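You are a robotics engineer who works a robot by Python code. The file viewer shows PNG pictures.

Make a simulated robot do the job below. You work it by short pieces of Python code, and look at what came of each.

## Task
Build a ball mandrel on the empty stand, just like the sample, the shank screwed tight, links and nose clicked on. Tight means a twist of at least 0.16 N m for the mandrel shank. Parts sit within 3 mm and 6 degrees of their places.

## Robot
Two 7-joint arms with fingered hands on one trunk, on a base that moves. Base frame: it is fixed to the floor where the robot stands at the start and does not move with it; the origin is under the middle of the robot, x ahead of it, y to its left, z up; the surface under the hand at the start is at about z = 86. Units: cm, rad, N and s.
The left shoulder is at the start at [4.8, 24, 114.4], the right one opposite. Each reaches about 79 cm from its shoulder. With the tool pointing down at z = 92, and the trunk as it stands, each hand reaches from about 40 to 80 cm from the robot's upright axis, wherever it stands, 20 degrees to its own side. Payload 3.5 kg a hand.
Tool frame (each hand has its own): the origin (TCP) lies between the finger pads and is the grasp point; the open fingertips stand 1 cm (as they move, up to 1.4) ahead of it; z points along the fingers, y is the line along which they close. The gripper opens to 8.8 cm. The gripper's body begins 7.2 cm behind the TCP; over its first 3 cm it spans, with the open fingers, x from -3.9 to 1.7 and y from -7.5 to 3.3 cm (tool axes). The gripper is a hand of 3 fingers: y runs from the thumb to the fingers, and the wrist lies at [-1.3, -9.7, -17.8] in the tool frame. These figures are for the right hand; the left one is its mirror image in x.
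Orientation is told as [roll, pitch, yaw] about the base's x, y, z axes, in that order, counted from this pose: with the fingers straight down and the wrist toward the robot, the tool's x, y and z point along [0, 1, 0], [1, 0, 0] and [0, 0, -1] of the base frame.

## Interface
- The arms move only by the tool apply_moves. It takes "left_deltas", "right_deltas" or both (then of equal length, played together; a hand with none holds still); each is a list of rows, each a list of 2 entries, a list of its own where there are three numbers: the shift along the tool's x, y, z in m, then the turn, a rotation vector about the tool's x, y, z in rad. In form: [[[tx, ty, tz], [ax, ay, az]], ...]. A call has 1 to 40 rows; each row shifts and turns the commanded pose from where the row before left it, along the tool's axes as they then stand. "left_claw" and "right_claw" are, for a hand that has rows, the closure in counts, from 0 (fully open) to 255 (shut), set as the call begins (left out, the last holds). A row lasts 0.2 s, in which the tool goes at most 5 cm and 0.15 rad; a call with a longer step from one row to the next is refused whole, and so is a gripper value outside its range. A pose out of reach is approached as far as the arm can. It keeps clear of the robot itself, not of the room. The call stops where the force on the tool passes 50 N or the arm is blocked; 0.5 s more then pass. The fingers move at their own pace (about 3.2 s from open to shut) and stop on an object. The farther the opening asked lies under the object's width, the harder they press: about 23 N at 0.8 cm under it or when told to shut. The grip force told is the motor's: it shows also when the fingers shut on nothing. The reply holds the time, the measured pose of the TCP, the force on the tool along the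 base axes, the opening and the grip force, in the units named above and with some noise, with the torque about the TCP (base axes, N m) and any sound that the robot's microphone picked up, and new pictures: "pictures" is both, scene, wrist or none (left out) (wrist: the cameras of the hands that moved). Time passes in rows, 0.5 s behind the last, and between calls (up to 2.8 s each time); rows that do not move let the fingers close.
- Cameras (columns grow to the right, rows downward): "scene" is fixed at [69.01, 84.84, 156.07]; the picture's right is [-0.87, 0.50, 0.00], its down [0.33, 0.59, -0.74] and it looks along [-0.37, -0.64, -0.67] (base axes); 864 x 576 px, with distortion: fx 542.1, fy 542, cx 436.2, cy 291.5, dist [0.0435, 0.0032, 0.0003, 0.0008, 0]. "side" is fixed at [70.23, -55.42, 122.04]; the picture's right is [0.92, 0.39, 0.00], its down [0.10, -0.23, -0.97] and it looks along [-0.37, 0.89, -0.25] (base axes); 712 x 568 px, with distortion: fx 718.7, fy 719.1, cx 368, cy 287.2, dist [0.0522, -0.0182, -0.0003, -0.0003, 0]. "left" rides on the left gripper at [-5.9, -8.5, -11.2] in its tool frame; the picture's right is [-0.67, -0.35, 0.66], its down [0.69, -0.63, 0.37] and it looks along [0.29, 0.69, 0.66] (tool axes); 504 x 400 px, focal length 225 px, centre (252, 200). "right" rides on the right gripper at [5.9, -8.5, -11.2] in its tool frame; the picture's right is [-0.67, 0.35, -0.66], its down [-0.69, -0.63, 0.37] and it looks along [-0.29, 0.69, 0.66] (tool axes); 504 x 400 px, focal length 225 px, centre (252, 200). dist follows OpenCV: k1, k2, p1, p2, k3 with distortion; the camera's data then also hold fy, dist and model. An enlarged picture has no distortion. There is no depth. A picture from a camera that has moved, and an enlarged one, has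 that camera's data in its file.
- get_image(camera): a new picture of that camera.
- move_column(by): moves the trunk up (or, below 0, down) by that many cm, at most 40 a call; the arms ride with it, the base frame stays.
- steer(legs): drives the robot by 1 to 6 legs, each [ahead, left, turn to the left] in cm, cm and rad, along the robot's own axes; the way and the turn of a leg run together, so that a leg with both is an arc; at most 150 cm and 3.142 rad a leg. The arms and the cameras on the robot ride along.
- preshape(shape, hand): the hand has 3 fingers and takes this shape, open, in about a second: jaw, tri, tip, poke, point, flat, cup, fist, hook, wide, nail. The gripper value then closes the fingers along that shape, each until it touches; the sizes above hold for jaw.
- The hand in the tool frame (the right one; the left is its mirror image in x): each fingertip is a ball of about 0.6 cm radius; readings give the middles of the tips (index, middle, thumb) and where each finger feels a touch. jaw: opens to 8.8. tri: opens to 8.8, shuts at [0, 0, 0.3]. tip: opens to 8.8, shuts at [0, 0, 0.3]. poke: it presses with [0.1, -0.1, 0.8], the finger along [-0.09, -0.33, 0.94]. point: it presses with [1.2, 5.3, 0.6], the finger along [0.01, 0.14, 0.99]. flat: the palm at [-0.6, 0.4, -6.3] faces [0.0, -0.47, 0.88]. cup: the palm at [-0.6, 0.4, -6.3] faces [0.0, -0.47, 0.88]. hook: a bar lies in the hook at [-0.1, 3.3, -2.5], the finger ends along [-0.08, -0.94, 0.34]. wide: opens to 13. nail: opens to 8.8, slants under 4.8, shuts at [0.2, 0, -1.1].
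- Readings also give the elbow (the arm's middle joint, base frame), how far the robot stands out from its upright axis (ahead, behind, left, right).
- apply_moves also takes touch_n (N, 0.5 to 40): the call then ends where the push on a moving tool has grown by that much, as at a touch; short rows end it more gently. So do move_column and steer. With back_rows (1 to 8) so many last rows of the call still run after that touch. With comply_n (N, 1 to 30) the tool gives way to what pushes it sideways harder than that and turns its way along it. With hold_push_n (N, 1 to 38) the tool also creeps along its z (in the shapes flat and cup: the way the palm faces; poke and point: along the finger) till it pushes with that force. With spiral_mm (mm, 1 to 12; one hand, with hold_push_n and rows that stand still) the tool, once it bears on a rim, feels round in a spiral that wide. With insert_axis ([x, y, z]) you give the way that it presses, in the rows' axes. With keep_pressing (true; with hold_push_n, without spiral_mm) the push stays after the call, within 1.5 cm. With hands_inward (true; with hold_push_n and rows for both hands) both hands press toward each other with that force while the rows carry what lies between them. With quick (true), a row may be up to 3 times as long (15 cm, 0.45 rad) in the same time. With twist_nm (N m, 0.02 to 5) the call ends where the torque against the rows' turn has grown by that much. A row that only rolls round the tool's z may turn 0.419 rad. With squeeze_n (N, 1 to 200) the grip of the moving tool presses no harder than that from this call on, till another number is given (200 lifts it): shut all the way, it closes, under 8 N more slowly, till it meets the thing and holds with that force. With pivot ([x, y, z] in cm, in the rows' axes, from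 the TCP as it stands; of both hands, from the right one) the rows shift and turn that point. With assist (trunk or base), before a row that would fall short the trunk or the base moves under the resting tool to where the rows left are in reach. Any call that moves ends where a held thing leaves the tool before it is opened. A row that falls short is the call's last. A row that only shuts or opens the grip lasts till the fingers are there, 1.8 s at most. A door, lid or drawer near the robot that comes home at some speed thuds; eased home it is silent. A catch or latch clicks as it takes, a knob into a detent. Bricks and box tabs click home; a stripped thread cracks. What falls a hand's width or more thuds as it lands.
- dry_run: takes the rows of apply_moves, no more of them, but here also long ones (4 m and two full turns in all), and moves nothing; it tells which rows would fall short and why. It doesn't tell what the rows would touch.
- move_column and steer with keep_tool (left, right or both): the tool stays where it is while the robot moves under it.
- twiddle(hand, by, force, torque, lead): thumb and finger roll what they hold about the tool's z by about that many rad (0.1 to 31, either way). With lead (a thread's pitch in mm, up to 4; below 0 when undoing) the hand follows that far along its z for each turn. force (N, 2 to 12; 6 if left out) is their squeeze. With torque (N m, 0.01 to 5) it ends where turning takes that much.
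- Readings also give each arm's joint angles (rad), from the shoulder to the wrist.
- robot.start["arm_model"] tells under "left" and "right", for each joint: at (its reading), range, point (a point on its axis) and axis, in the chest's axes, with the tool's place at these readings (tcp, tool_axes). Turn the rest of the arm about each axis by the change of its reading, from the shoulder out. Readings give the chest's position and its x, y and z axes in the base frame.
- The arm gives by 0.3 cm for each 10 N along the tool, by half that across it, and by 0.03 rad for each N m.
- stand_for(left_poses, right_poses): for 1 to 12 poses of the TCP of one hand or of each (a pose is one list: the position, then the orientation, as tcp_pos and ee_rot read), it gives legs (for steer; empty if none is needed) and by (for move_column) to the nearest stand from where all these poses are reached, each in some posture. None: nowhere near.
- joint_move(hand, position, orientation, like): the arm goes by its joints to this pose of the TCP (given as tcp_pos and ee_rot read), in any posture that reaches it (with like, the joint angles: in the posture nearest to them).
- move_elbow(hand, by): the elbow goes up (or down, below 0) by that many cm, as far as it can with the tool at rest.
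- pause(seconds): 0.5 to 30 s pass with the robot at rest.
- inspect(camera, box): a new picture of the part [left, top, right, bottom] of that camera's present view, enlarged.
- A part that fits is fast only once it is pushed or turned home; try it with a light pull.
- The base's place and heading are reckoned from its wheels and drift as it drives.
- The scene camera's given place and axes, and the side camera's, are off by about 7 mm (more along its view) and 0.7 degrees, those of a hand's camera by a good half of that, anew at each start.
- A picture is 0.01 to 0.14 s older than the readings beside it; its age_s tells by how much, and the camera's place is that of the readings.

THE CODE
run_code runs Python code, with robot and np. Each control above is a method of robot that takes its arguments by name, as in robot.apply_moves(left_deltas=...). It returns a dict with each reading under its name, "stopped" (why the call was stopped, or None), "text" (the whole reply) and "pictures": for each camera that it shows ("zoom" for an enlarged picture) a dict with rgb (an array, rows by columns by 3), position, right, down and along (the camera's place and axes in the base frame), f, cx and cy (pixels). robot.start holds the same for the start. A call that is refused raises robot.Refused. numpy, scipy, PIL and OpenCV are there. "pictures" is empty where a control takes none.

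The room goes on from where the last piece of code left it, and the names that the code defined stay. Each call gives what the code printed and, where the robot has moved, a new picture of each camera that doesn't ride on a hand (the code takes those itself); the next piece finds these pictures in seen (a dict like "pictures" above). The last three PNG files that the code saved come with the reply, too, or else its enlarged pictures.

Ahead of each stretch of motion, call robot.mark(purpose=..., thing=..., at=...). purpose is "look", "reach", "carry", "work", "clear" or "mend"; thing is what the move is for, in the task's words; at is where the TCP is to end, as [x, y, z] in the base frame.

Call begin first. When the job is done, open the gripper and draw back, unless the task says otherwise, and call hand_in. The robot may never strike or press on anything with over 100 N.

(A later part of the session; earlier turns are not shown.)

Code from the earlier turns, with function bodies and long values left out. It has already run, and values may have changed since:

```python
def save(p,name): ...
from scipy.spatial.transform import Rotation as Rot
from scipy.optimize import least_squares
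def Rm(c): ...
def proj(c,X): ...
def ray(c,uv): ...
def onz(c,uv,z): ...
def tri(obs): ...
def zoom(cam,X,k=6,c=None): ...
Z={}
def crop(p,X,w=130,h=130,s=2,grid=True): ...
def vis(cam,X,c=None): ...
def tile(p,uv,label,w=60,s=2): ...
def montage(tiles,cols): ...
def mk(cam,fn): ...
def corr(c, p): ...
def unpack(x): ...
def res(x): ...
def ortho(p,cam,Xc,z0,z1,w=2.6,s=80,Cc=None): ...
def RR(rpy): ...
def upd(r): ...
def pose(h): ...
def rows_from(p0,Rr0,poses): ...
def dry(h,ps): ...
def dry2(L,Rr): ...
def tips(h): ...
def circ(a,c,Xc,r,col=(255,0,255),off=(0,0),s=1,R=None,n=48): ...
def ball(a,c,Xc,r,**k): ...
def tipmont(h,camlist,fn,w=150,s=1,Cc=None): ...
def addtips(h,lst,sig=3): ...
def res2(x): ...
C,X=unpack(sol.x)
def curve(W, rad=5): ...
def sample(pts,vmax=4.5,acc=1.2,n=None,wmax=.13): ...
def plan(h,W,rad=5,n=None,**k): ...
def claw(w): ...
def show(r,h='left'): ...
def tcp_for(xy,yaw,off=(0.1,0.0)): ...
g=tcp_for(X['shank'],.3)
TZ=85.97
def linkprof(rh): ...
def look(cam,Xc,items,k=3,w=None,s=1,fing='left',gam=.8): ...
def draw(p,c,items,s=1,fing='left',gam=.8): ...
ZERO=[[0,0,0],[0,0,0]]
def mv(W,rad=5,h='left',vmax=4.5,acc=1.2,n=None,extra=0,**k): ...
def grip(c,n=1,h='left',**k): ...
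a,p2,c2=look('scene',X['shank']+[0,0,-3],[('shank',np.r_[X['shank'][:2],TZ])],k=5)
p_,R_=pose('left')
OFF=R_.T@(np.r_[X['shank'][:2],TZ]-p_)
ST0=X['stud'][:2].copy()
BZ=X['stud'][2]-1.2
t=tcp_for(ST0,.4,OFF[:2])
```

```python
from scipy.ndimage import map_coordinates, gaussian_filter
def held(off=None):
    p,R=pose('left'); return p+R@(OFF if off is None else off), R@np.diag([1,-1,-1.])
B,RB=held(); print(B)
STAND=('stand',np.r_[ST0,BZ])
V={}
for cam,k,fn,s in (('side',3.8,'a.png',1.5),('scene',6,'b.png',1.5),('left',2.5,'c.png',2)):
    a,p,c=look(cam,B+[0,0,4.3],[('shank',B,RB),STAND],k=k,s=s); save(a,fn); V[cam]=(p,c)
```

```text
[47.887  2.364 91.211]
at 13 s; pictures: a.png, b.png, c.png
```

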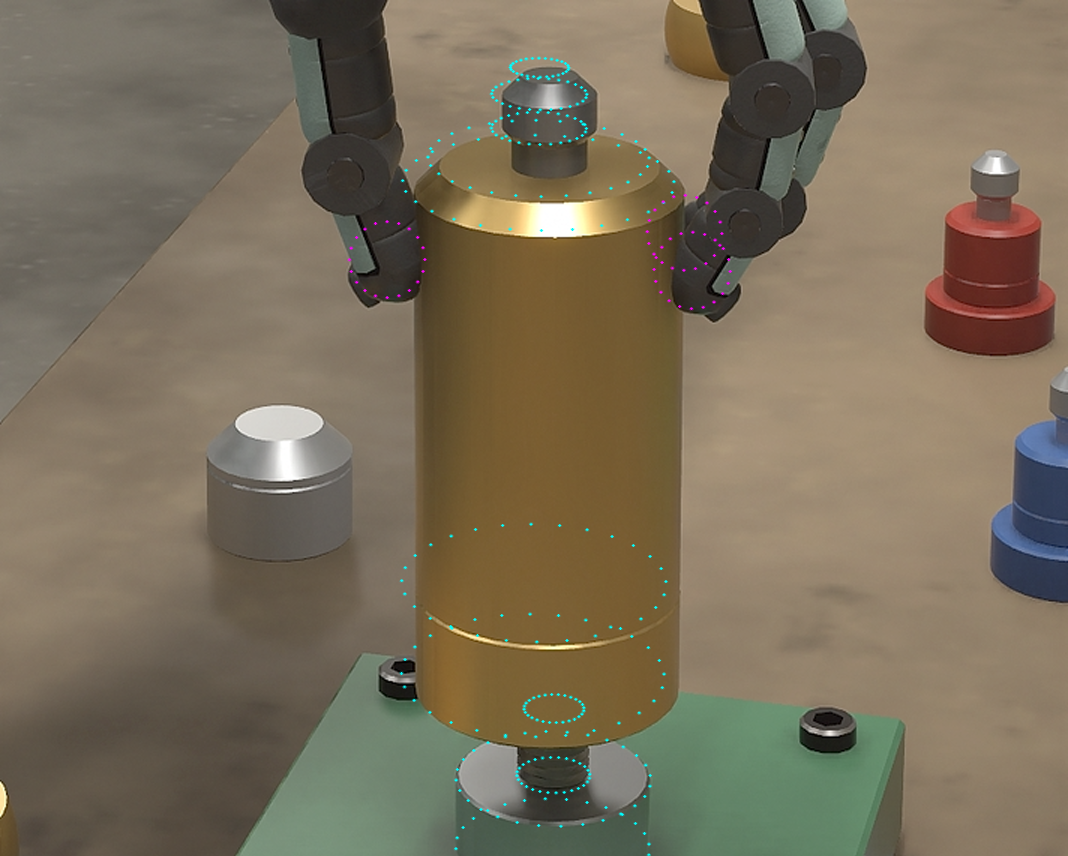

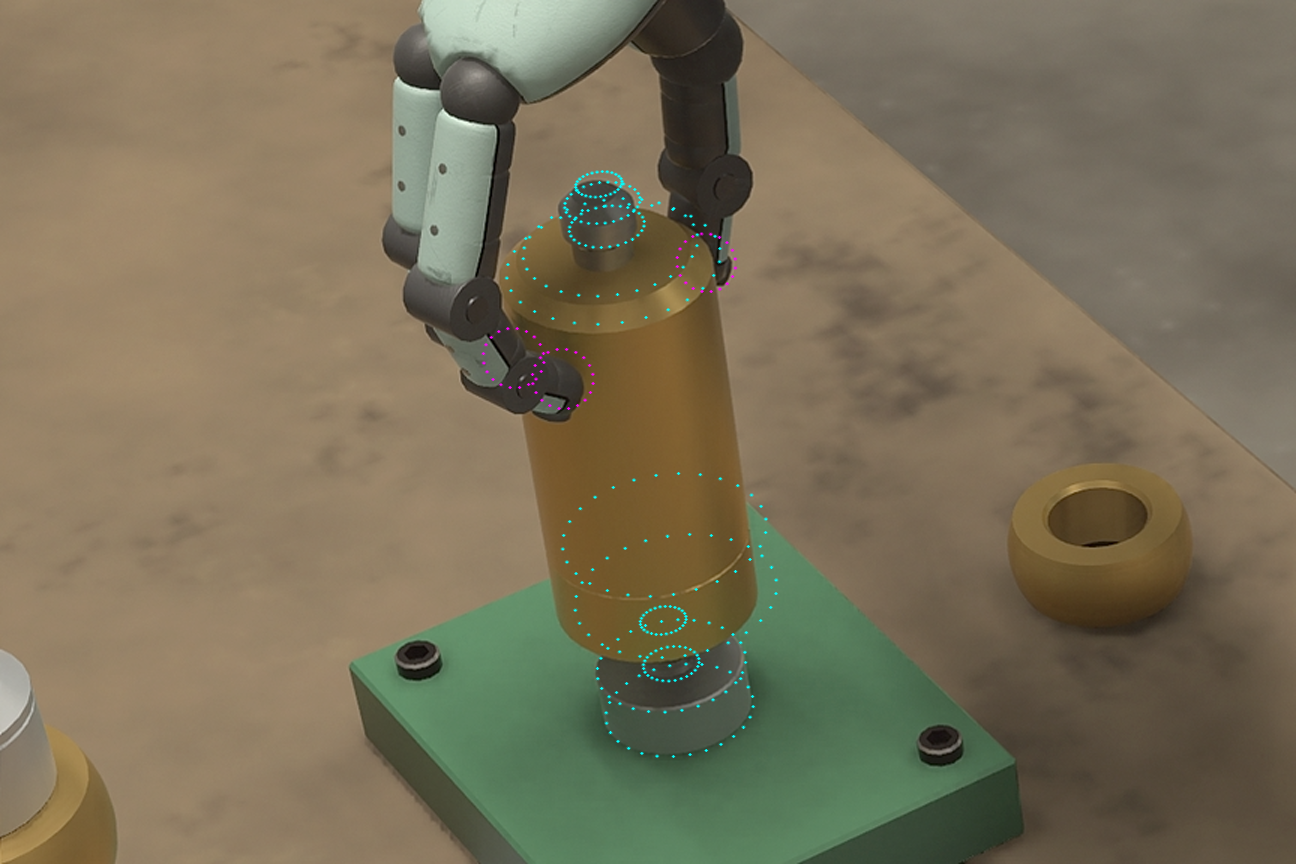

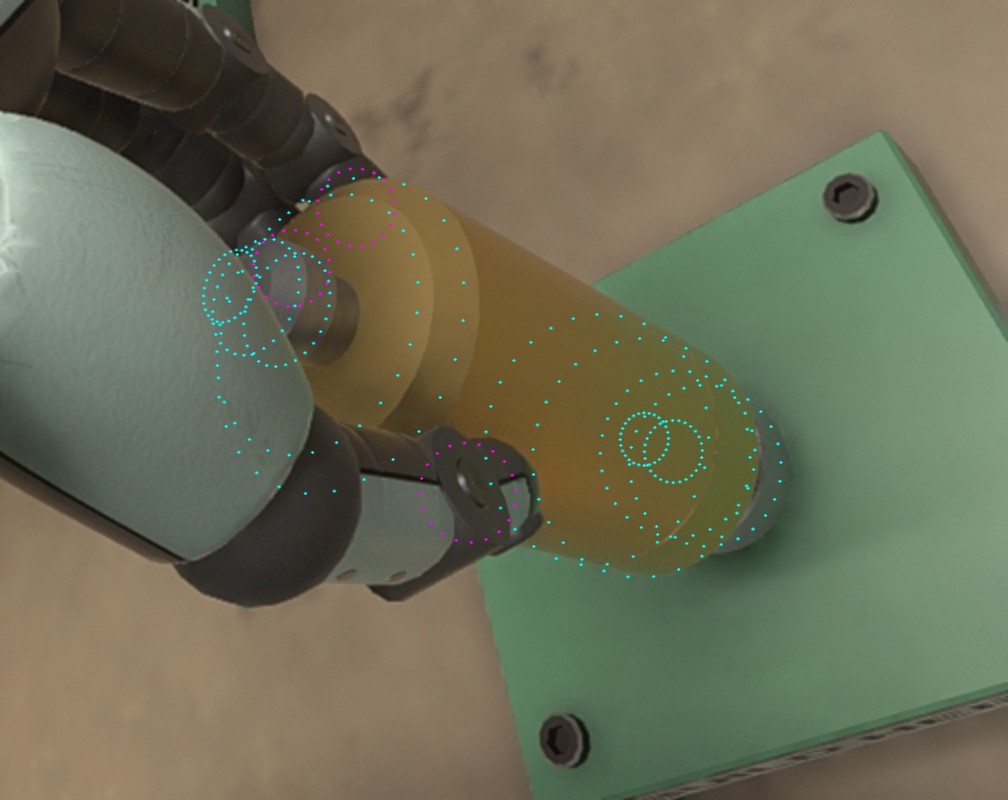

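```python
def linkE(rh): return dict(cyl=[(1.5,.05,.9),(1.1,1.1,2.75),(rh,3.45,3.9)],rim=[(1.5,0,'f'),(1.5,.92,'f'),(1.1,2.8,'f'),(rh,3.95,'f'),(rh-.29,4.39,'a')])
EDG={'shank':dict(cyl=[(2.15,.1,8.4),(.75,9.5,10.0)],rim=[(2.15,0,'f'),(2.15,8.56,'f'),(1.75,8.96,'a'),(.46,10.46,'a')]),
 'stand':dict(cyl=[(1.6,-1.2,-.1)],rim=[(1.6,-.06,'f')]),
 'black':linkE(.65),'red':linkE(.55),'blue':linkE(.45),
 'ball':dict(cyl=[(2.15,.75,1.05)],rim=[(1.95,1.8,'a'),(1.27,1.8,'a'),(1.95,0,'f')]),
 'nose':dict(cyl=[(1.5,.05,1.65)],rim=[(1.5,0,'f'),(1.5,1.72,'f'),(.9,2.42,'a')])}
def edgepts(n,B,R,c):
    cl=R.T@(c['position']-B); D_=np.hypot(*cl[:2]); ph=np.arctan2(cl[1],cl[0]); Pt=[];T=[]
    E=EDG[n] if isinstance(n,str) else n
    for rr_,z0,z1 in E['cyl']:
        for sg in (1,-1):
            a=ph+sg*np.arccos(min(rr_/D_,1))
            for z in np.linspace(z0,z1,max(4,int((z1-z0)/.15))): Pt.append([rr_*np.cos(a),rr_*np.sin(a),z]);T.append([0,0,1])
    for rr_,z,m in E['rim']:
        span=1.35 if m=='f' else 3.05
        for a in ph+np.linspace(-span,span,max(6,int(2*span*rr_/.17))): Pt.append([rr_*np.cos(a),rr_*np.sin(a),z]);T.append([-np.sin(a),np.cos(a),0])
    return np.array(Pt),np.array(T,float)
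def fit(n,B,R,views,tilt=True,wins=(16,10,6,4,3),zfix=None,verbose=True):
    B=np.array(B,float); R=np.array(R,float)
    ims=[gaussian_filter(np.sqrt(p['rgb']/255.),(1,1,0)) for p,c in views]
    for w in wins:
        data=[]
        for (p,c),im in zip(views,ims):
            Pt,T=edgepts(n,B,R,c); u=proj(c,B+Pt@R.T); t=proj(c,B+(Pt+.01*T)@R.T)-u; t/=np.linalg.norm(t,axis=1)[:,None]; nr=np.c_[-t[:,1],t[:,0]]
            ss=np.arange(-w,w+.01,.25); q=u[:,None]+ss[None,:,None]*nr[:,None]
            v=np.stack([map_coordinates(im[...,k],[q[...,1],q[...,0]],order=3,mode='nearest') for k in range(3)],-1)
            gm=np.linalg.norm(np.gradient(v,axis=1),axis=-1)*4*np.exp(-.5*(ss/(1.3*w))**2); j=gm.argmax(1); ok=(gm.max(1)>.008)&(j>0)&(j<len(ss)-1)&(u[:,0]>3)&(u[:,1]>3)&(u[:,0]<im.shape[1]-3)&(u[:,1]<im.shape[0]-3)
            data.append((c,Pt[ok],(u+ss[j][:,None]*nr)[ok],nr[ok]))
        def f(x):
            R2=Rot.from_rotvec([x[3],x[4],0]).as_matrix()@R
            return np.r_[np.concatenate([((proj(c,B+x[:3]+Pt@R2.T)-u)*nr).sum(1) for c,Pt,u,nr in data])]
        free=[0,1]+([2] if zfix is None else [])+([3,4] if tilt else [])
        def ff(y):
            x=np.zeros(5); x[free]=y; return f(x)
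        s_=least_squares(ff,np.zeros(len(free)),loss='cauchy',f_scale=max(w/4,.8)); x=np.zeros(5); x[free]=s_.x
        B=B+x[:3]; R=Rot.from_rotvec([x[3],x[4],0]).as_matrix()@R
    if verbose: print(n if isinstance(n,str) else 'part','B',B,'axis',R[:,2],'inl %.2f of %d'%(np.mean(np.abs(s_.fun)<1.2),len(s_.fun)))
    return B,R
SB,_=fit('stand',STAND[1],np.eye(3),[(Z['stud',k],corr(Z['stud',k],C[k])) for k in ('side','scene')],tilt=False,wins=(4,3))
B1,R1=fit('shank',B+[.25,0,-.15],RB,[V['side'],V['scene']])
B2,R2=fit('shank',B1,R1,[V['side'],V['scene'],V['left']],wins=(6,4,3))
for cam,fn,s in (('side','a.png',1.5),('scene','b.png',1.5),('left','c.png',2)): save(draw(*V[cam],[('shank',B1,R1),STAND],s=s),fn)
```

```text
stand B [48.274  2.329 89.487] axis [0. 0. 1.] inl 0.95 of 76
shank B [48.239  2.139 91.087] axis [-0.015  0.022  1.   ] inl 0.89 of 496
shank B [48.239  2.142 91.087] axis [-0.015  0.022  1.   ] inl 0.82 of 567
at 13 s; pictures: a.png, b.png, c.png
```

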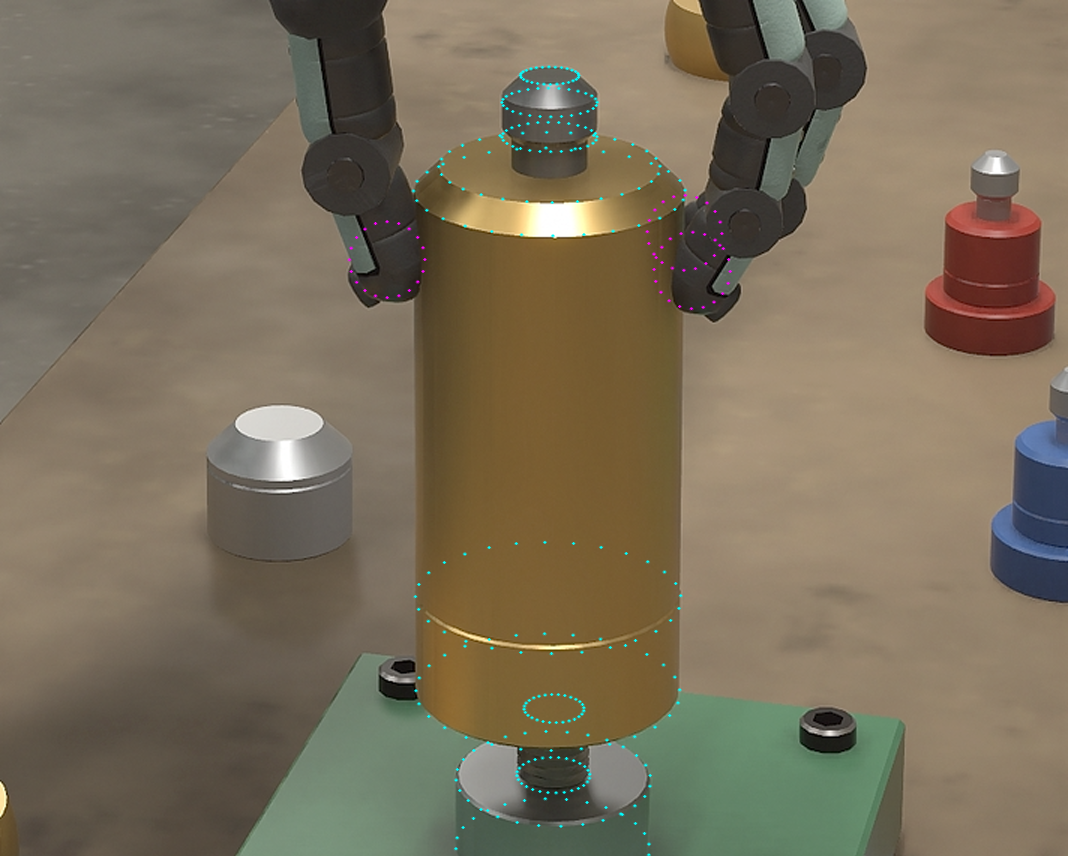

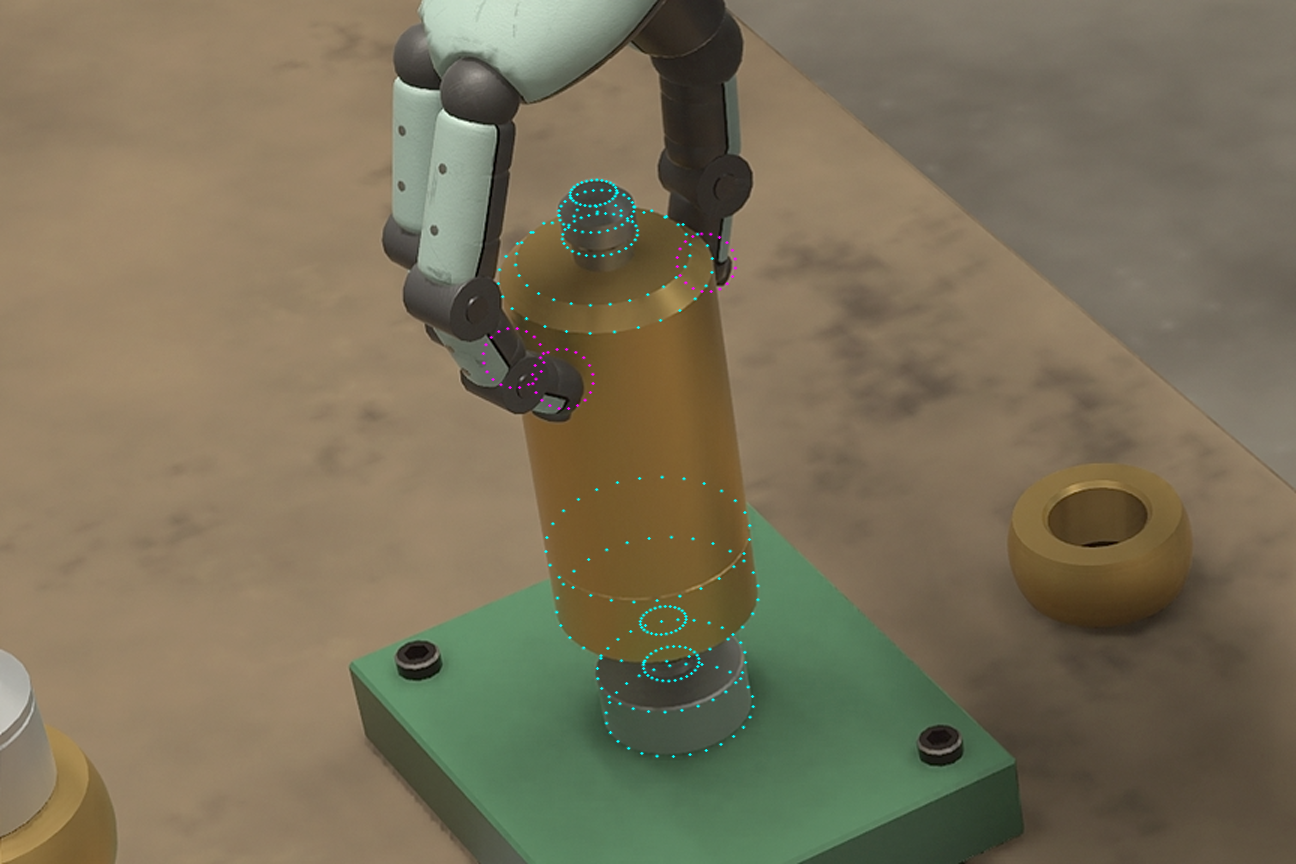

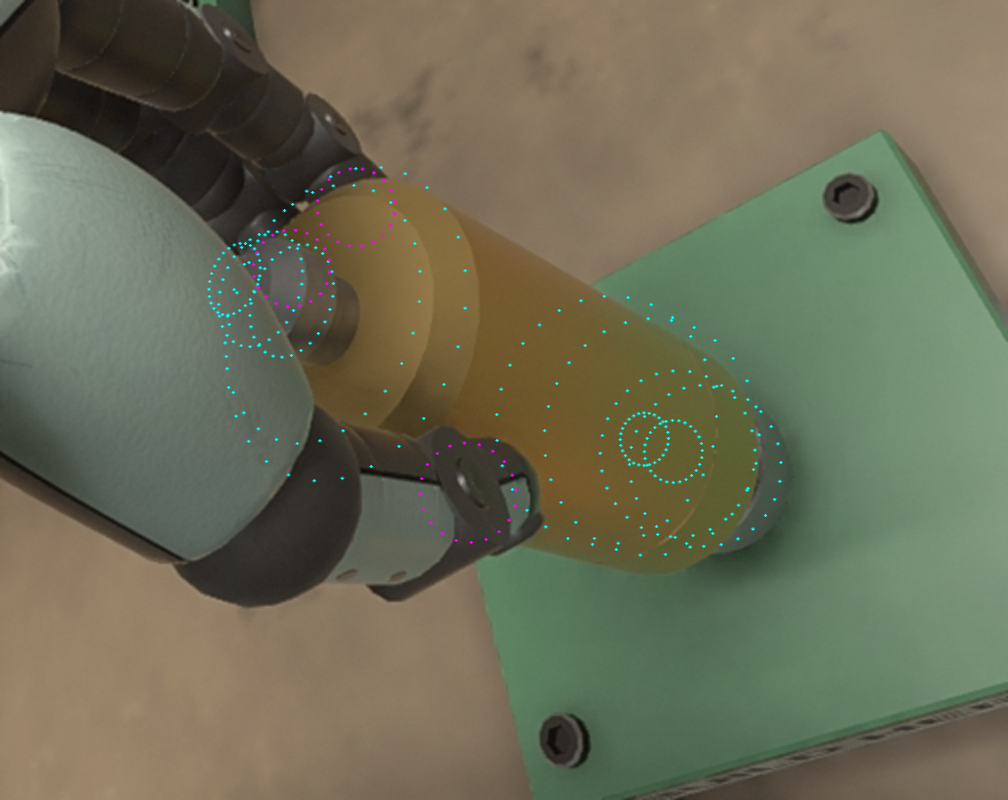

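```python
for cam,k,fn,s in (('side',3.8,'a.png',1.5),('scene',6,'b.png',1.5),('left',2.5,'c.png',2)):
    a,p,c=look(cam,B+[0,0,4.3],[('shank',B1,R1),STAND],k=k,s=s); print(cam,p['age_s'],p['position'],p['along'],V[cam][0]['position']); V[cam]=(p,c)
for n in ('b1','b2','b3','b4'): circ(a,c,X[n],.45,s=2,n=16)
save(a,'c.png')
B1,R1=fit('shank',B1,R1,[V['side'],V['scene']])
print(robot.get_image(camera='left')['text'],robot.get_image(camera='left')['taken'])
```

```text
side 0.083 [ 70.23 -55.42 122.04] [-0.373  0.894 -0.247] [ 70.23 -55.42 122.04]
scene 0.118 [ 69.01  84.84 156.07] [-0.366 -0.641 -0.675] [ 69.01  84.84 156.07]
left 0.031 [ 42.47  -6.74 109.89] [ 0.528  0.533 -0.661] [ 42.47  -6.74 109.89]
shank B [48.239  2.139 91.087] axis [-0.015  0.022  1.   ] inl 0.89 of 494
taken
at 13 s; pictures: c.png
```

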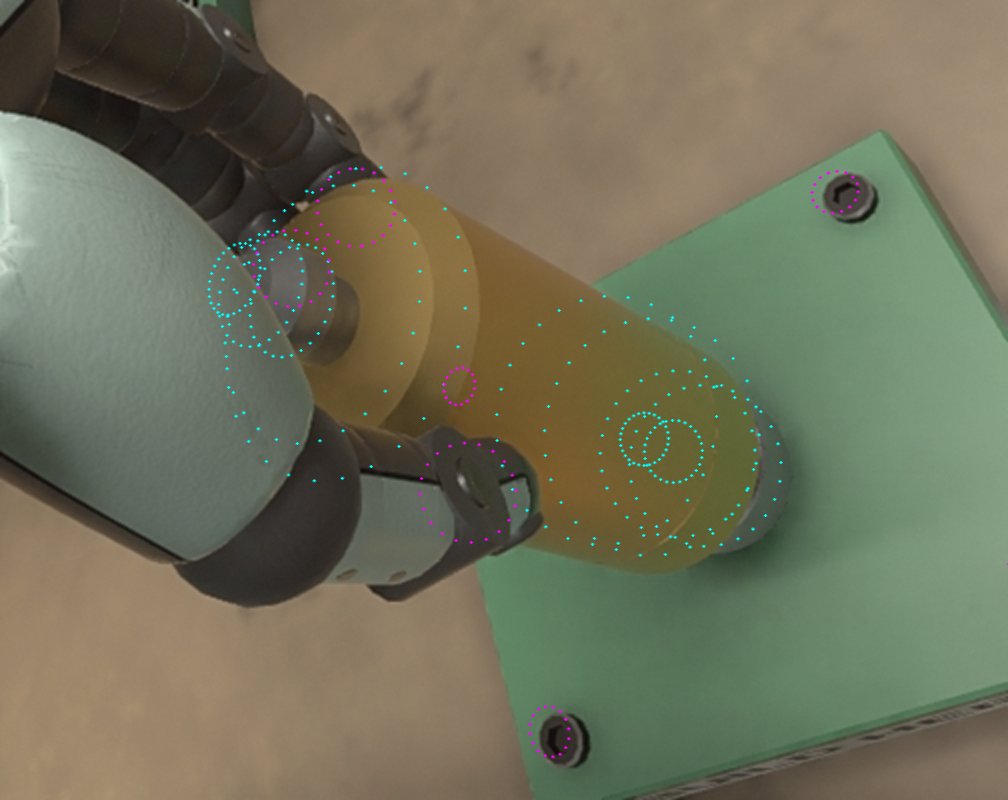

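```python
r=show(robot.pause(seconds=0.6))
B,RB=held(); print(B)
for cam,k,fn,s in (('side',3.8,'a.png',1.5),('scene',6,'b.png',1.5),('left',2.5,'c.png',2)):
    a,p,c=look(cam,B+[0,0,4.3],[],k=k,s=s); V[cam]=(p,c)
B1,R1=fit('shank',B1,R1,[V['side'],V['scene']])
a=draw(*V['left'],[('shank',B1,R1),STAND],s=2)
for n in ('b1','b2','b3','b4'): circ(a,c,X[n],.45,s=2,n=16)
save(a,'c.png')
```

```text
clock: 13.2
left_tcp_pos: [48.02, 2.21, 98.84]
left_ee_rot: [0.005, 0.002, 0.398]
left_contact_force: [-0.4, 0.1, -9.6]
left_mean force: [0.13, -0.32, -9.89]
left_ft_torque: [-0.01, -0.03, 0.03]
left_grip_width: 3.3
left_finger_force: 17.6
left_shape: jaw
left_fingertips: [[-0.47, 2.38, 0.31], [0.96, 2.34, 0.23], [0.09, -2.44, 0.37]]
left_touch: [[-0.37, 2.1, 0.25], [0.76, 2.09, 0.35], [-0.13, -1.95, 0.32]]
left_joint angles: [1.696, 0.611, -1.311, 1.895, 1.854, -2.26, 2.786]
left_elbow: [37.18, 28.44, 118.12]
chest position: [1.57, -0.2, 114.79]
stopped: None
[47.887  2.364 91.221]
shank B [48.188  2.245 91.093] axis [-0.009  0.011  1.   ] inl 0.90 of 497
at 13 s; pictures: scene, side, c.png
```

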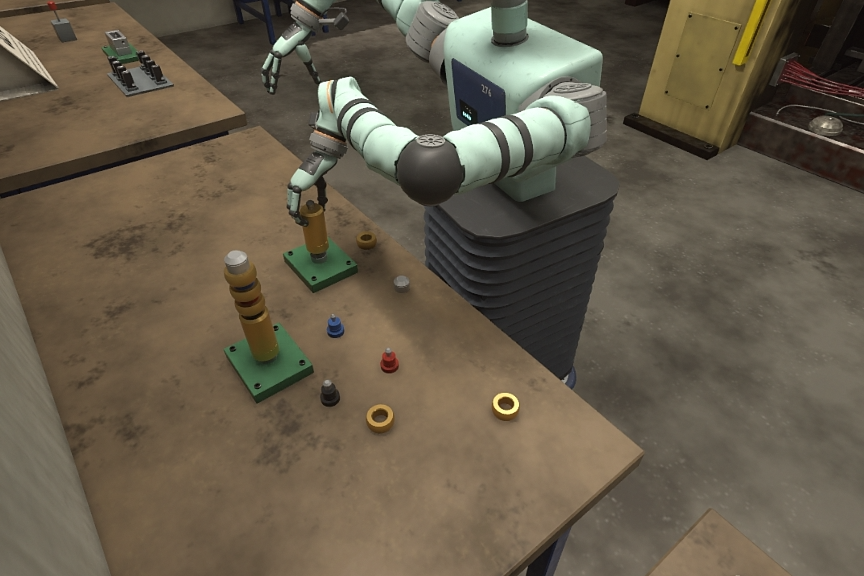

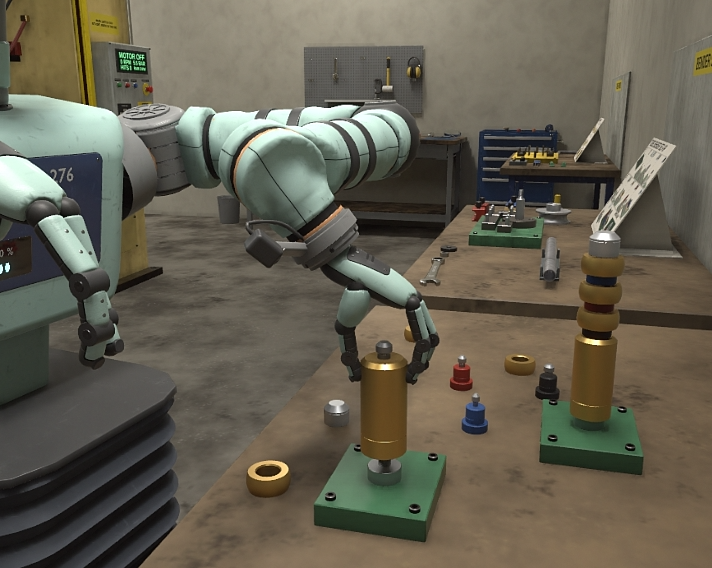

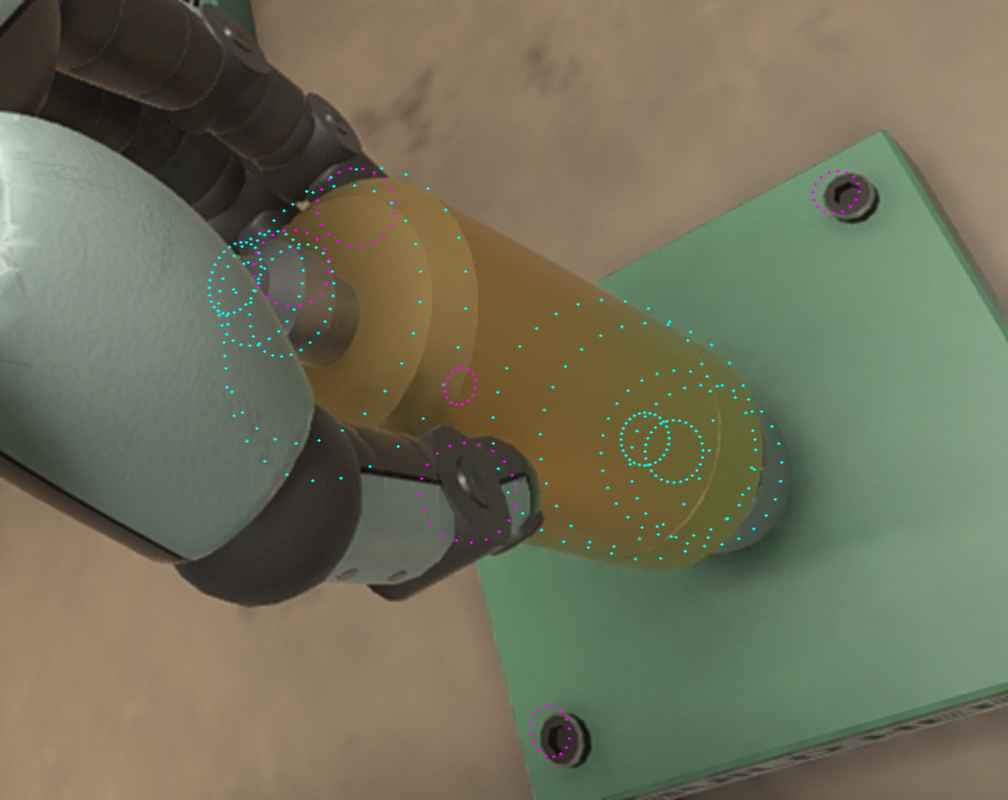

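```python
ST0=SB[:2].copy(); BZ=SB[2]; STAND=('stand',SB)
def steps(ds,h='left'):
    p,R=pose(h); return [[(R.T@np.array(d,float)/100).tolist(),[0,0,0]] for d in ds]
def meas(n,B,R=np.eye(3),dz=4.3,ks=(3.8,6),cams_=('side','scene'),extra=(),fn='a.png',**k):
    for cam,kk in zip(cams_,ks):
        a,p,c=look(cam,np.array(B)+[0,0,dz],[],k=kk); V[cam]=(p,c)
    B1,R1=fit(n,B,R,[V[c] for c in cams_],**k)
    ims=[draw(*V[c],[(n if isinstance(n,str) else 'shank',B1,R1),*extra]) for c in cams_]
    H=max(i.shape[0] for i in ims)
    save(np.hstack([np.pad(i,((0,H-i.shape[0]),(0,0),(0,0))) for i in ims]),fn); return B1,R1
r=show(robot.apply_moves(left_deltas=steps([[.08,.01,-.12],[.05,0,-.15]]+[[0,0,-.15]]*8),touch_n=9))
p_,R_=pose('left')
B1,R1=meas('shank',np.r_[ST0,p_[2]-7.65])
```

```text
clock: 15.4
left_tcp_pos: [48.23, 2.14, 97.67]
left_ee_rot: [0.004, 0.0, 0.398]
left_contact_force: [2.0, -1.6, -0.3]
left_ft_torque: [-0.03, 0.01, 0.01]
left_grip_width: 3.34
left_finger_force: 18.5
left_shape: jaw
left_fingertips: [[-0.51, 2.54, 0.3], [0.87, 2.36, 0.49], [-0.05, -2.42, 0.16]]
left_touch: [[-0.4, 2.27, 0.25], [0.8, 2.06, 0.46], [-0.05, -1.97, 0.25]]
left_joint angles: [1.67, 0.604, -1.321, 1.89, 1.813, -2.244, 2.779]
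left_elbow: [37.39, 28.38, 117.29]
left joints allow a turn about the tool's z of: [3.142, -0.873]
chest position: [1.52, -0.22, 114.81]
stopped: None
shank B [48.28   2.317 90.059] axis [0.001 0.001 1.   ] inl 0.94 of 484
at 15 s; pictures: scene, side, a.png
```

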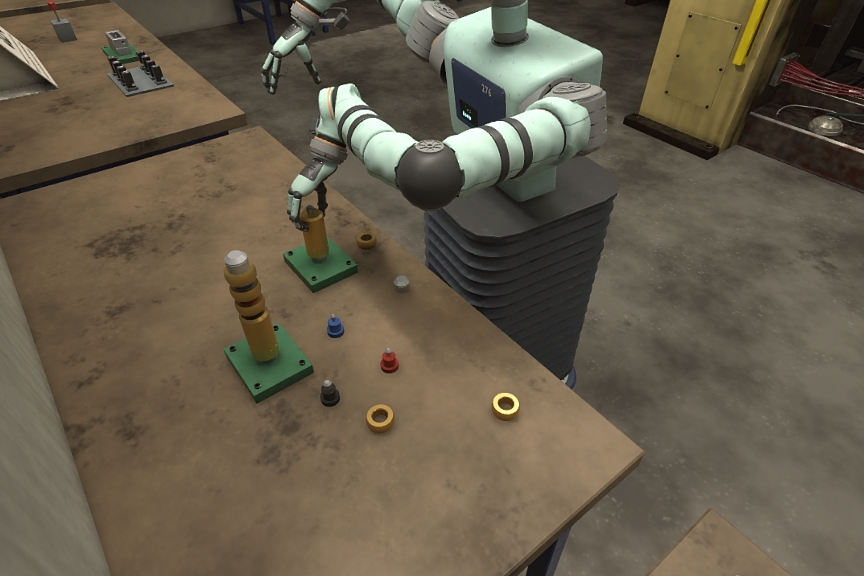

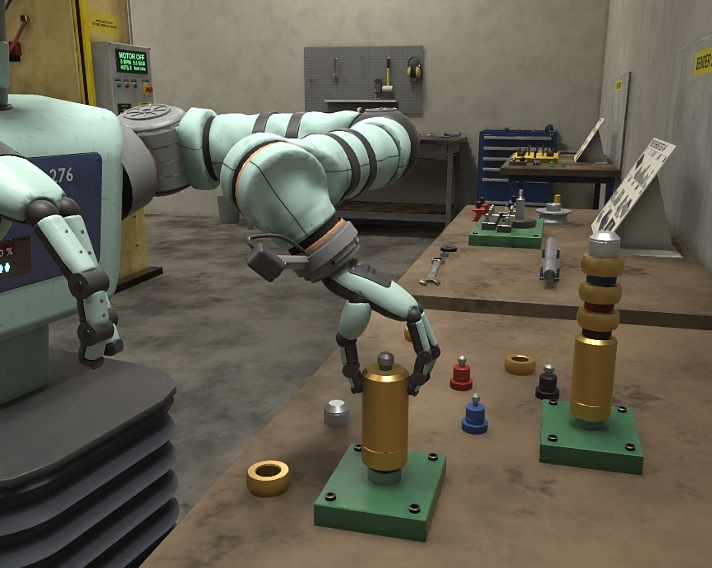

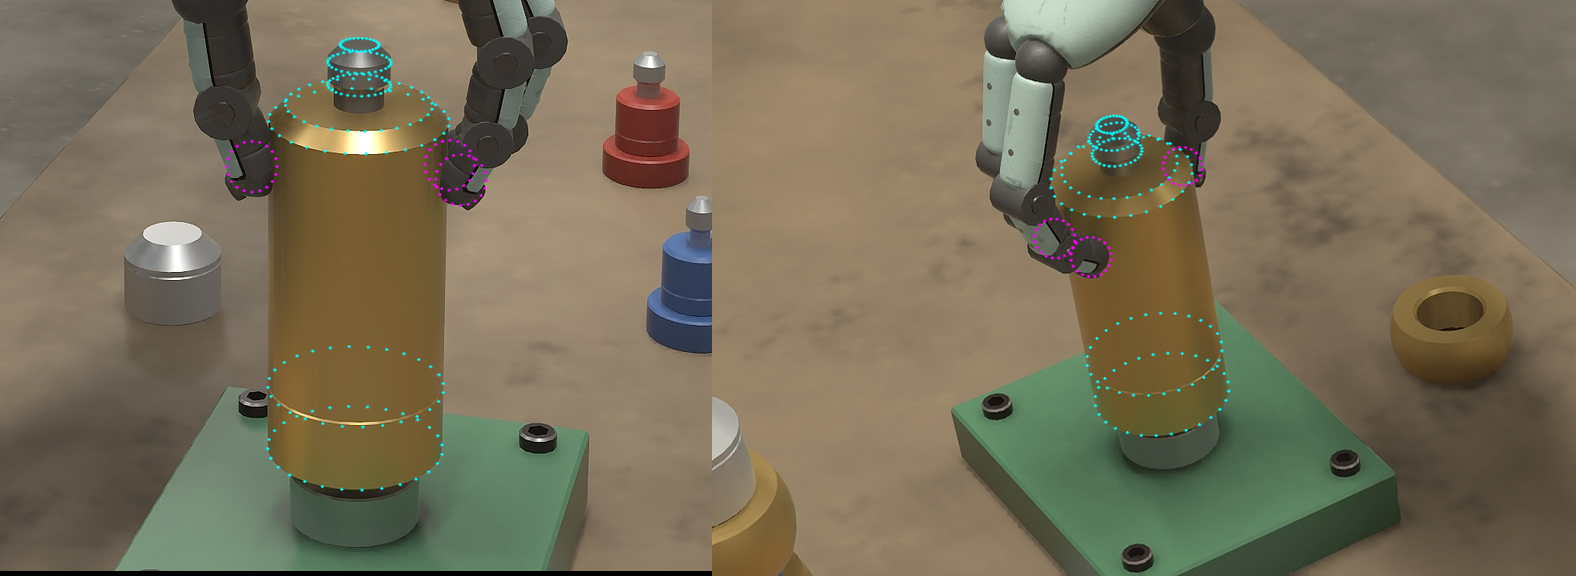

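```python
def turnrows(ang,wmax=.36,acc=.14,dz=0,piv=(0.12,0.04)):
    n=1
    prof=lambda n:np.minimum(wmax,acc*(np.minimum(np.arange(n),n-1-np.arange(n))+.7))
    while prof(n).sum()<abs(ang): n+=1
    v=prof(n)/prof(n).sum()
    return [[[0,0,float(dz*f/100)],[0,0,float(ang*f)]] for f in v]
rows=turnrows(2.6,dz=.09)
print(len(rows),robot.dry_run(left_deltas=rows)['text'])
robot.mark(purpose='work',thing='mandrel shank',at=[*map(float,p_)])
r=show(robot.apply_moves(left_deltas=rows,pivot=[.12,.04,0],twist_nm=.3))
p_,R_=pose('left')
B1,R1=meas('shank',B1,wins=(6,4,3))
```

```text
10 every row is in reach
left fingertips at the last pose, as now bent (base frame): [[46.4, 0.5, 96.9], [47.6, -0.2, 96.8], [49.6, 4.2, 97.0]]
clock: 17.8
left_tcp_pos: [48.25, 2.62, 97.63]
left_ee_rot: [-0.006, -0.001, -2.207]
left_contact_force: [2.4, 1.0, 0.5]
left_ft_torque: [-0.04, 0.0, 0.05]
left_grip_width: 3.35
left_finger_force: 18.0
left_shape: jaw
left_fingertips: [[-0.48, 2.39, 0.38], [0.96, 2.48, 0.43], [0.03, -2.44, 0.19]]
left_touch: [[-0.25, 2.07, 0.28], [0.92, 2.05, 0.43], [0.05, -1.99, 0.21]]
left_joint angles: [1.351, 0.559, -0.819, 1.356, 2.494, -1.986, -0.508]
left_elbow: [36.29, 30.45, 109.04]
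left joints allow a turn about the tool's z of: [0.524, -2.793]
chest position: [1.73, -0.14, 114.73]
stopped: None
shank B [48.277  2.315 89.989] axis [ 0.001 -0.     1.   ] inl 0.92 of 460
at 18 s; pictures: scene, side, a.png
```

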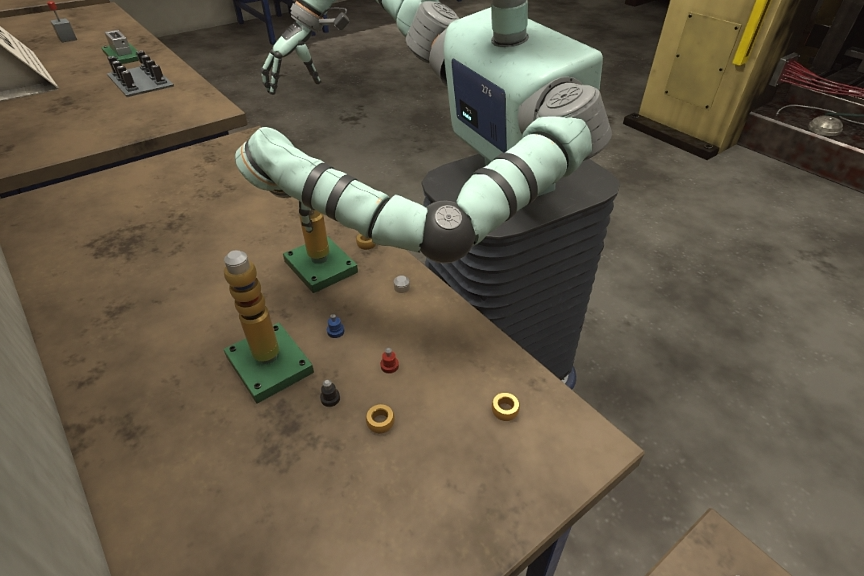

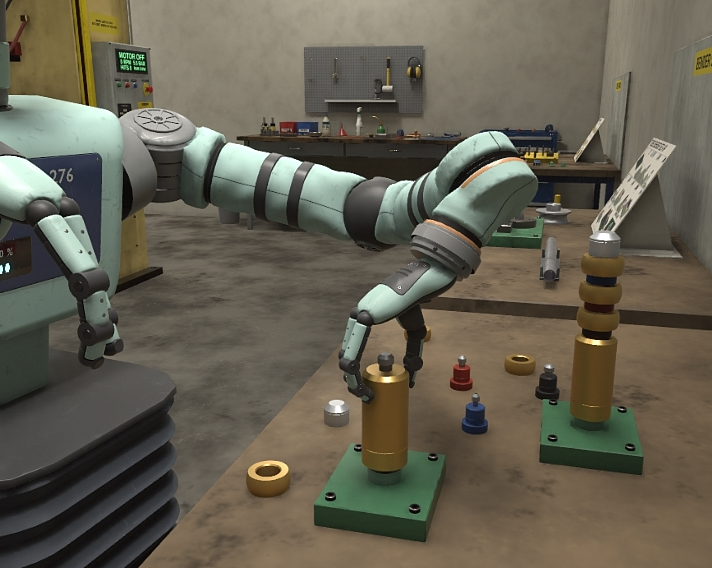

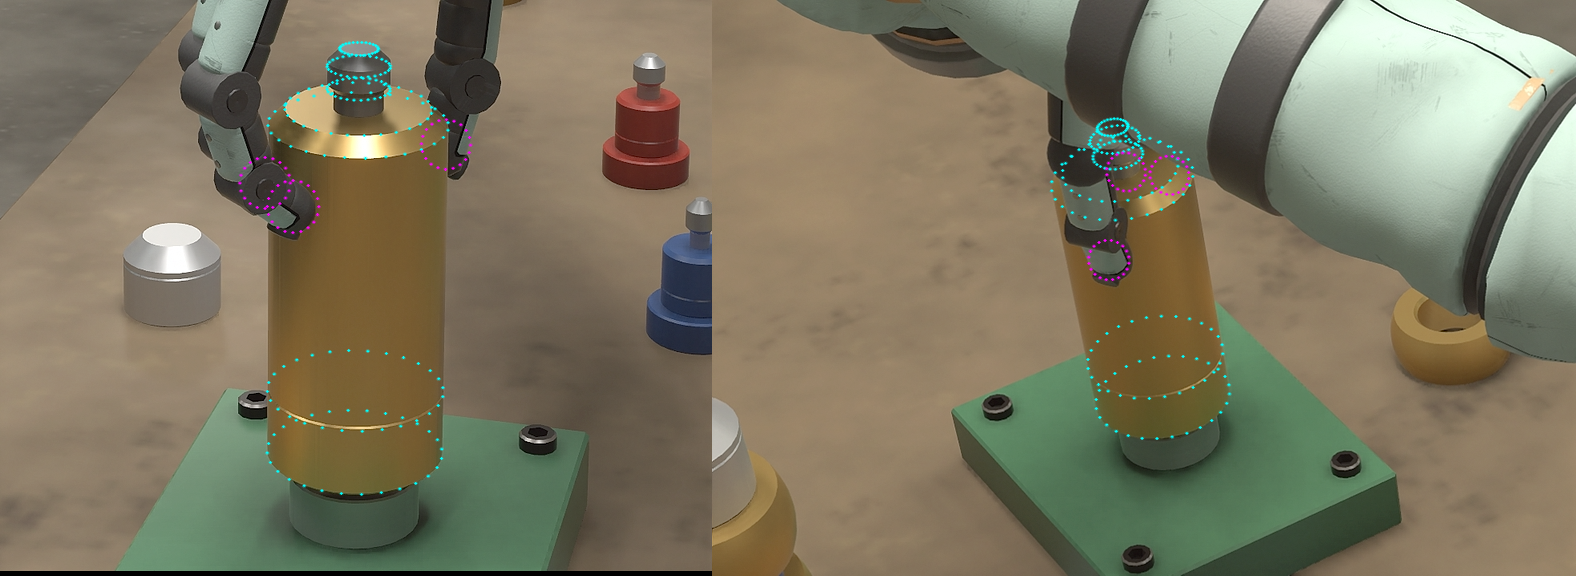

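```python
def brief(r,tag=''):
    upd(r); print(tag,r['clock'],r['left_tcp_pos'],r['left_ee_rot'],'F',r.get('left_mean force',r['left_contact_force']),'T',r['left_ft_torque'],'w',r['left_grip_width'],r['left_finger_force'],'elb',r['left_elbow'],r['stopped'],[l for l in r['text'].split('\n') if 'sound' in l or 'heard' in l]); return r
def stroke(ang=2.6,back=2.6,wmax=.36,tw=.2):
    brief(robot.apply_moves(left_deltas=[ZERO]*2+turnrows(-back),left_claw=claw(5.6),pivot=[.12,.04,0]),'back')
    brief(robot.apply_moves(left_deltas=[ZERO],left_claw=255),'shut')
    return brief(robot.apply_moves(left_deltas=turnrows(ang,wmax=wmax,dz=.175*ang/6.283),pivot=[.12,.04,0],twist_nm=tw),'turn')
r=stroke()
B1,R1=meas('shank',B1-[0,0,.07],wins=(6,4,3))
```

```text
back 23.4 [48.23, 2.11, 97.16] [0.01, 0.002, 0.395] F [-0.1, -0.2, 0.5] T [0.0, -0.01, -0.01] w 5.63 0.0 elb [37.64, 28.3, 117.05] None []
shut 25.0 [48.3, 2.16, 97.24] [0.01, 0.0, 0.395] F [1.02, 0.29, -0.07] T [0.0, -0.02, -0.01] w 3.58 12.6 elb [37.23, 28.34, 117.21] None []
turn 27.5 [48.25, 2.52, 97.15] [-0.003, 0.001, -2.206] F [1.3, -1.2, -0.3] T [-0.01, 0.03, 0.08] w 3.42 17.1 elb [36.17, 30.26, 108.8] None []
shank B [48.275  2.322 89.918] axis [ 0.001 -0.     1.   ] inl 0.93 of 444
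at 27 s; pictures: scene, side, a.png
```

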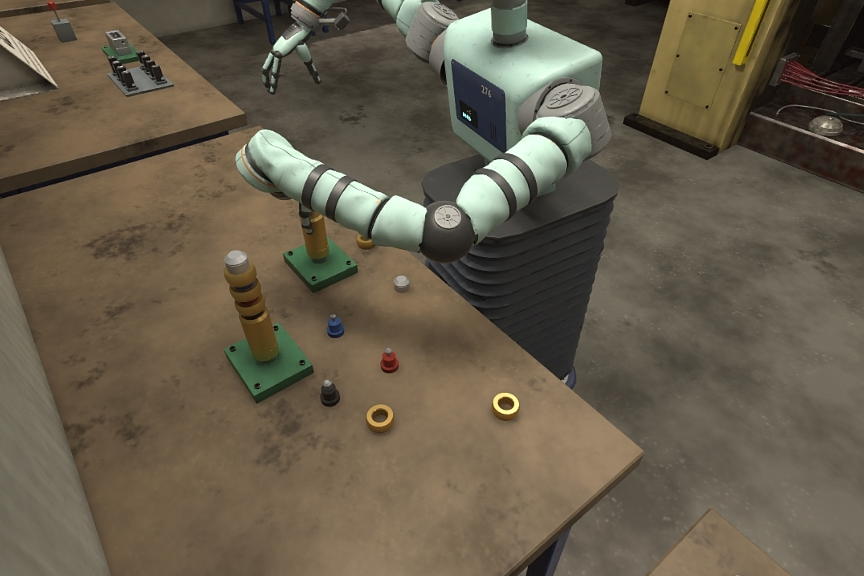

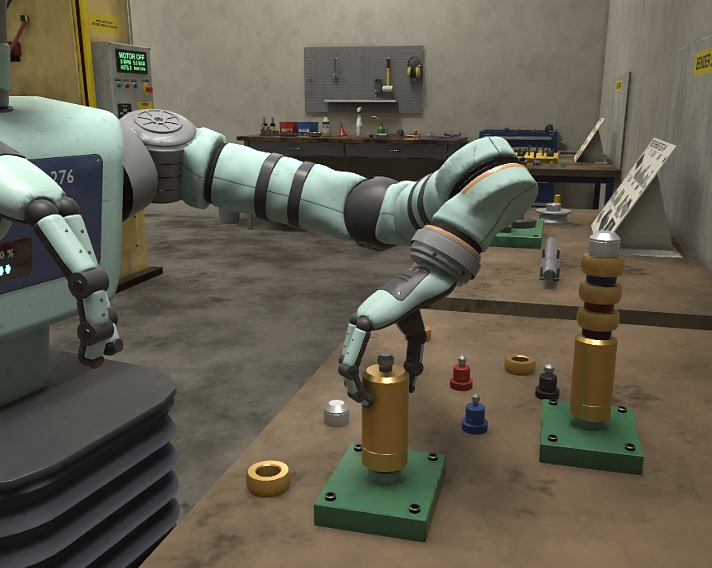

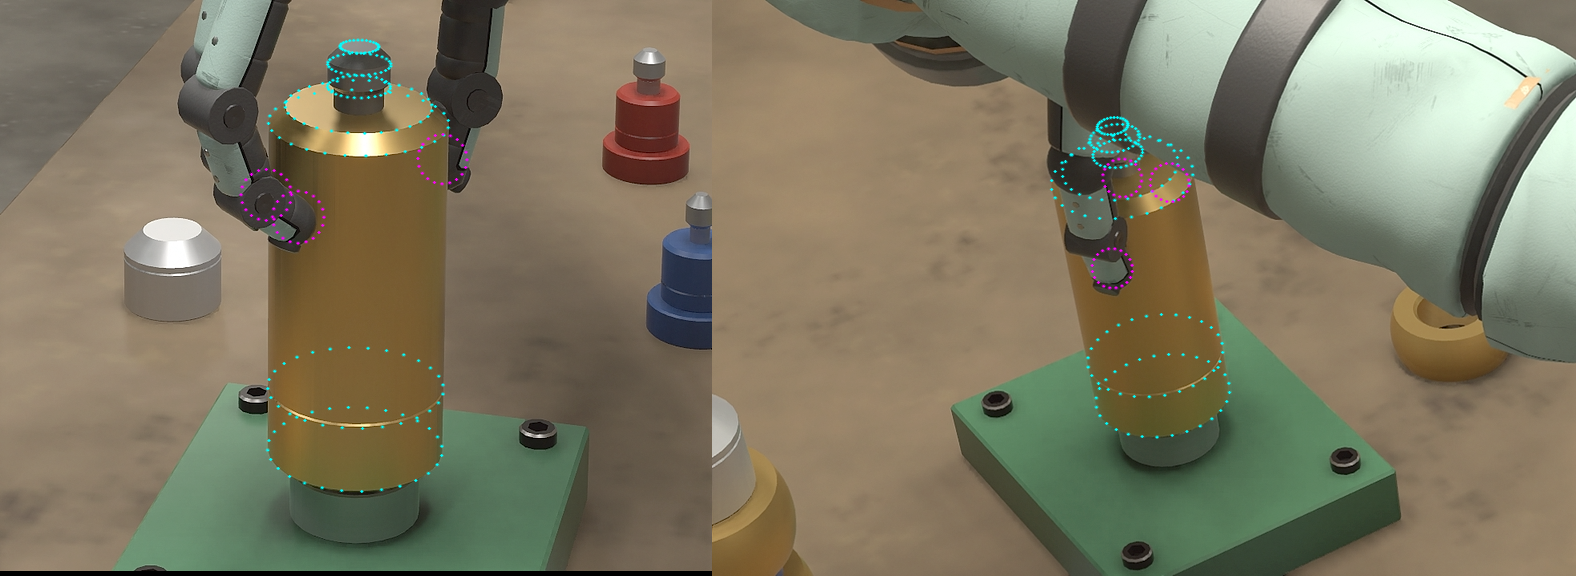

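```python
for i in range(4):
    r=stroke()
    B1,R1=meas('shank',B1-[0,0,.07],wins=(6,4,3))
    if r['stopped'] or r['left_tcp_pos'][2]<96.5 or r['left_ee_rot'][2]>-2.1: print(r['text']); break
E=dict(cyl=[(2.15,.1,8.4)],rim=[(2.15,0,'f'),(2.15,8.56,'f')])
Bs,Rs=meas(E,np.r_[X['samp'][:2],89.47],wins=(6,4,3),fn='b.png')
```

```text
back 31.1 [48.3, 2.18, 97.15] [0.006, 0.001, 0.396] F [0.4, 0.0, -0.4] T [0.03, -0.02, 0.01] w 5.67 0.0 elb [37.46, 28.66, 117.32] None []
shut 32.8 [48.37, 2.32, 97.06] [0.008, 0.004, 0.392] F [0.52, 0.53, -0.12] T [0.03, -0.01, -0.01] w 3.44 18.1 elb [37.32, 28.33, 117.2] None []
turn 35.2 [48.28, 2.35, 97.03] [-0.001, 0.005, -2.208] F [3.4, -0.7, 1.5] T [0.02, -0.04, 0.03] w 3.29 18.2 elb [35.75, 30.75, 108.86] None []
shank B [48.274  2.317 89.845] axis [0.001 0.    1.   ] inl 0.92 of 452
back 39.3 [48.3, 2.19, 97.15] [0.005, -0.001, 0.397] F [0.0, -0.2, 0.4] T [0.02, -0.01, -0.02] w 5.82 0.1 elb [37.43, 28.14, 117.86] None []
shut 41.2 [48.38, 2.17, 97.06] [0.008, -0.001, 0.391] F [0.77, 0.12, -0.05] T [-0.03, -0.02, -0.02] w 3.45 17.7 elb [37.21, 28.16, 118.09] None []
turn 43.8 [48.18, 2.33, 97.03] [-0.002, -0.001, -2.208] F [2.2, 0.4, -0.7] T [0.03, -0.03, 0.05] w 3.33 17.6 elb [35.85, 30.69, 109.65] None []
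shank B [48.274  2.325 89.772] axis [ 0.001 -0.     1.   ] inl 0.91 of 455
back 47.4 [48.29, 2.24, 97.08] [0.004, -0.001, 0.399] F [0.1, 0.0, 0.2] T [0.02, -0.01, 0.03] w 5.6 0.0 elb [37.3, 28.14, 117.97] None []
shut 49.1 [48.34, 2.23, 97.06] [0.01, -0.001, 0.396] F [0.98, 0.11, 0.08] T [0.03, -0.01, -0.03] w 3.44 16.3 elb [37.3, 28.14, 117.97] None []
turn 51.5 [48.17, 2.44, 96.9] [-0.002, 0.0, -2.21] F [1.4, -1.4, 1.9] T [-0.03, 0.0, 0.02] w 3.3 18.4 elb [35.84, 30.78, 109.67] None []
shank B [48.278  2.321 89.698] axis [ 0.001 -0.     1.   ] inl 0.91 of 466
back 55.4 [48.26, 2.43, 96.87] [0.003, -0.001, 0.397] F [0.6, -0.1, 0.7] T [0.03, 0.01, 0.01] w 5.45 0.1 elb [37.06, 28.42, 118.06] None []
shut 56.8 [48.3, 2.39, 96.91] [0.006, 0.001, 0.393] F [0.31, 0.17, 0.22] T [0.04, -0.02, 0.04] w 3.57 12.9 elb [37.25, 28.38, 118.29] None []
turn 59.3 [48.16, 2.34, 96.78] [-0.003, -0.002, -2.208] F [1.8, -0.2, 0.9] T [0.01, 0.01, 0.01] w 3.31 17.9 elb [36.22, 31.01, 110.07] None []
shank B [48.28   2.324 89.627] axis [ 0.001 -0.001  1.   ] inl 0.91 of 459
part B [64.671 21.846 89.517] axis [ 0.001 -0.001  1.   ] inl 0.95 of 356
at 59 s; pictures: scene, side, a.png, b.png
```

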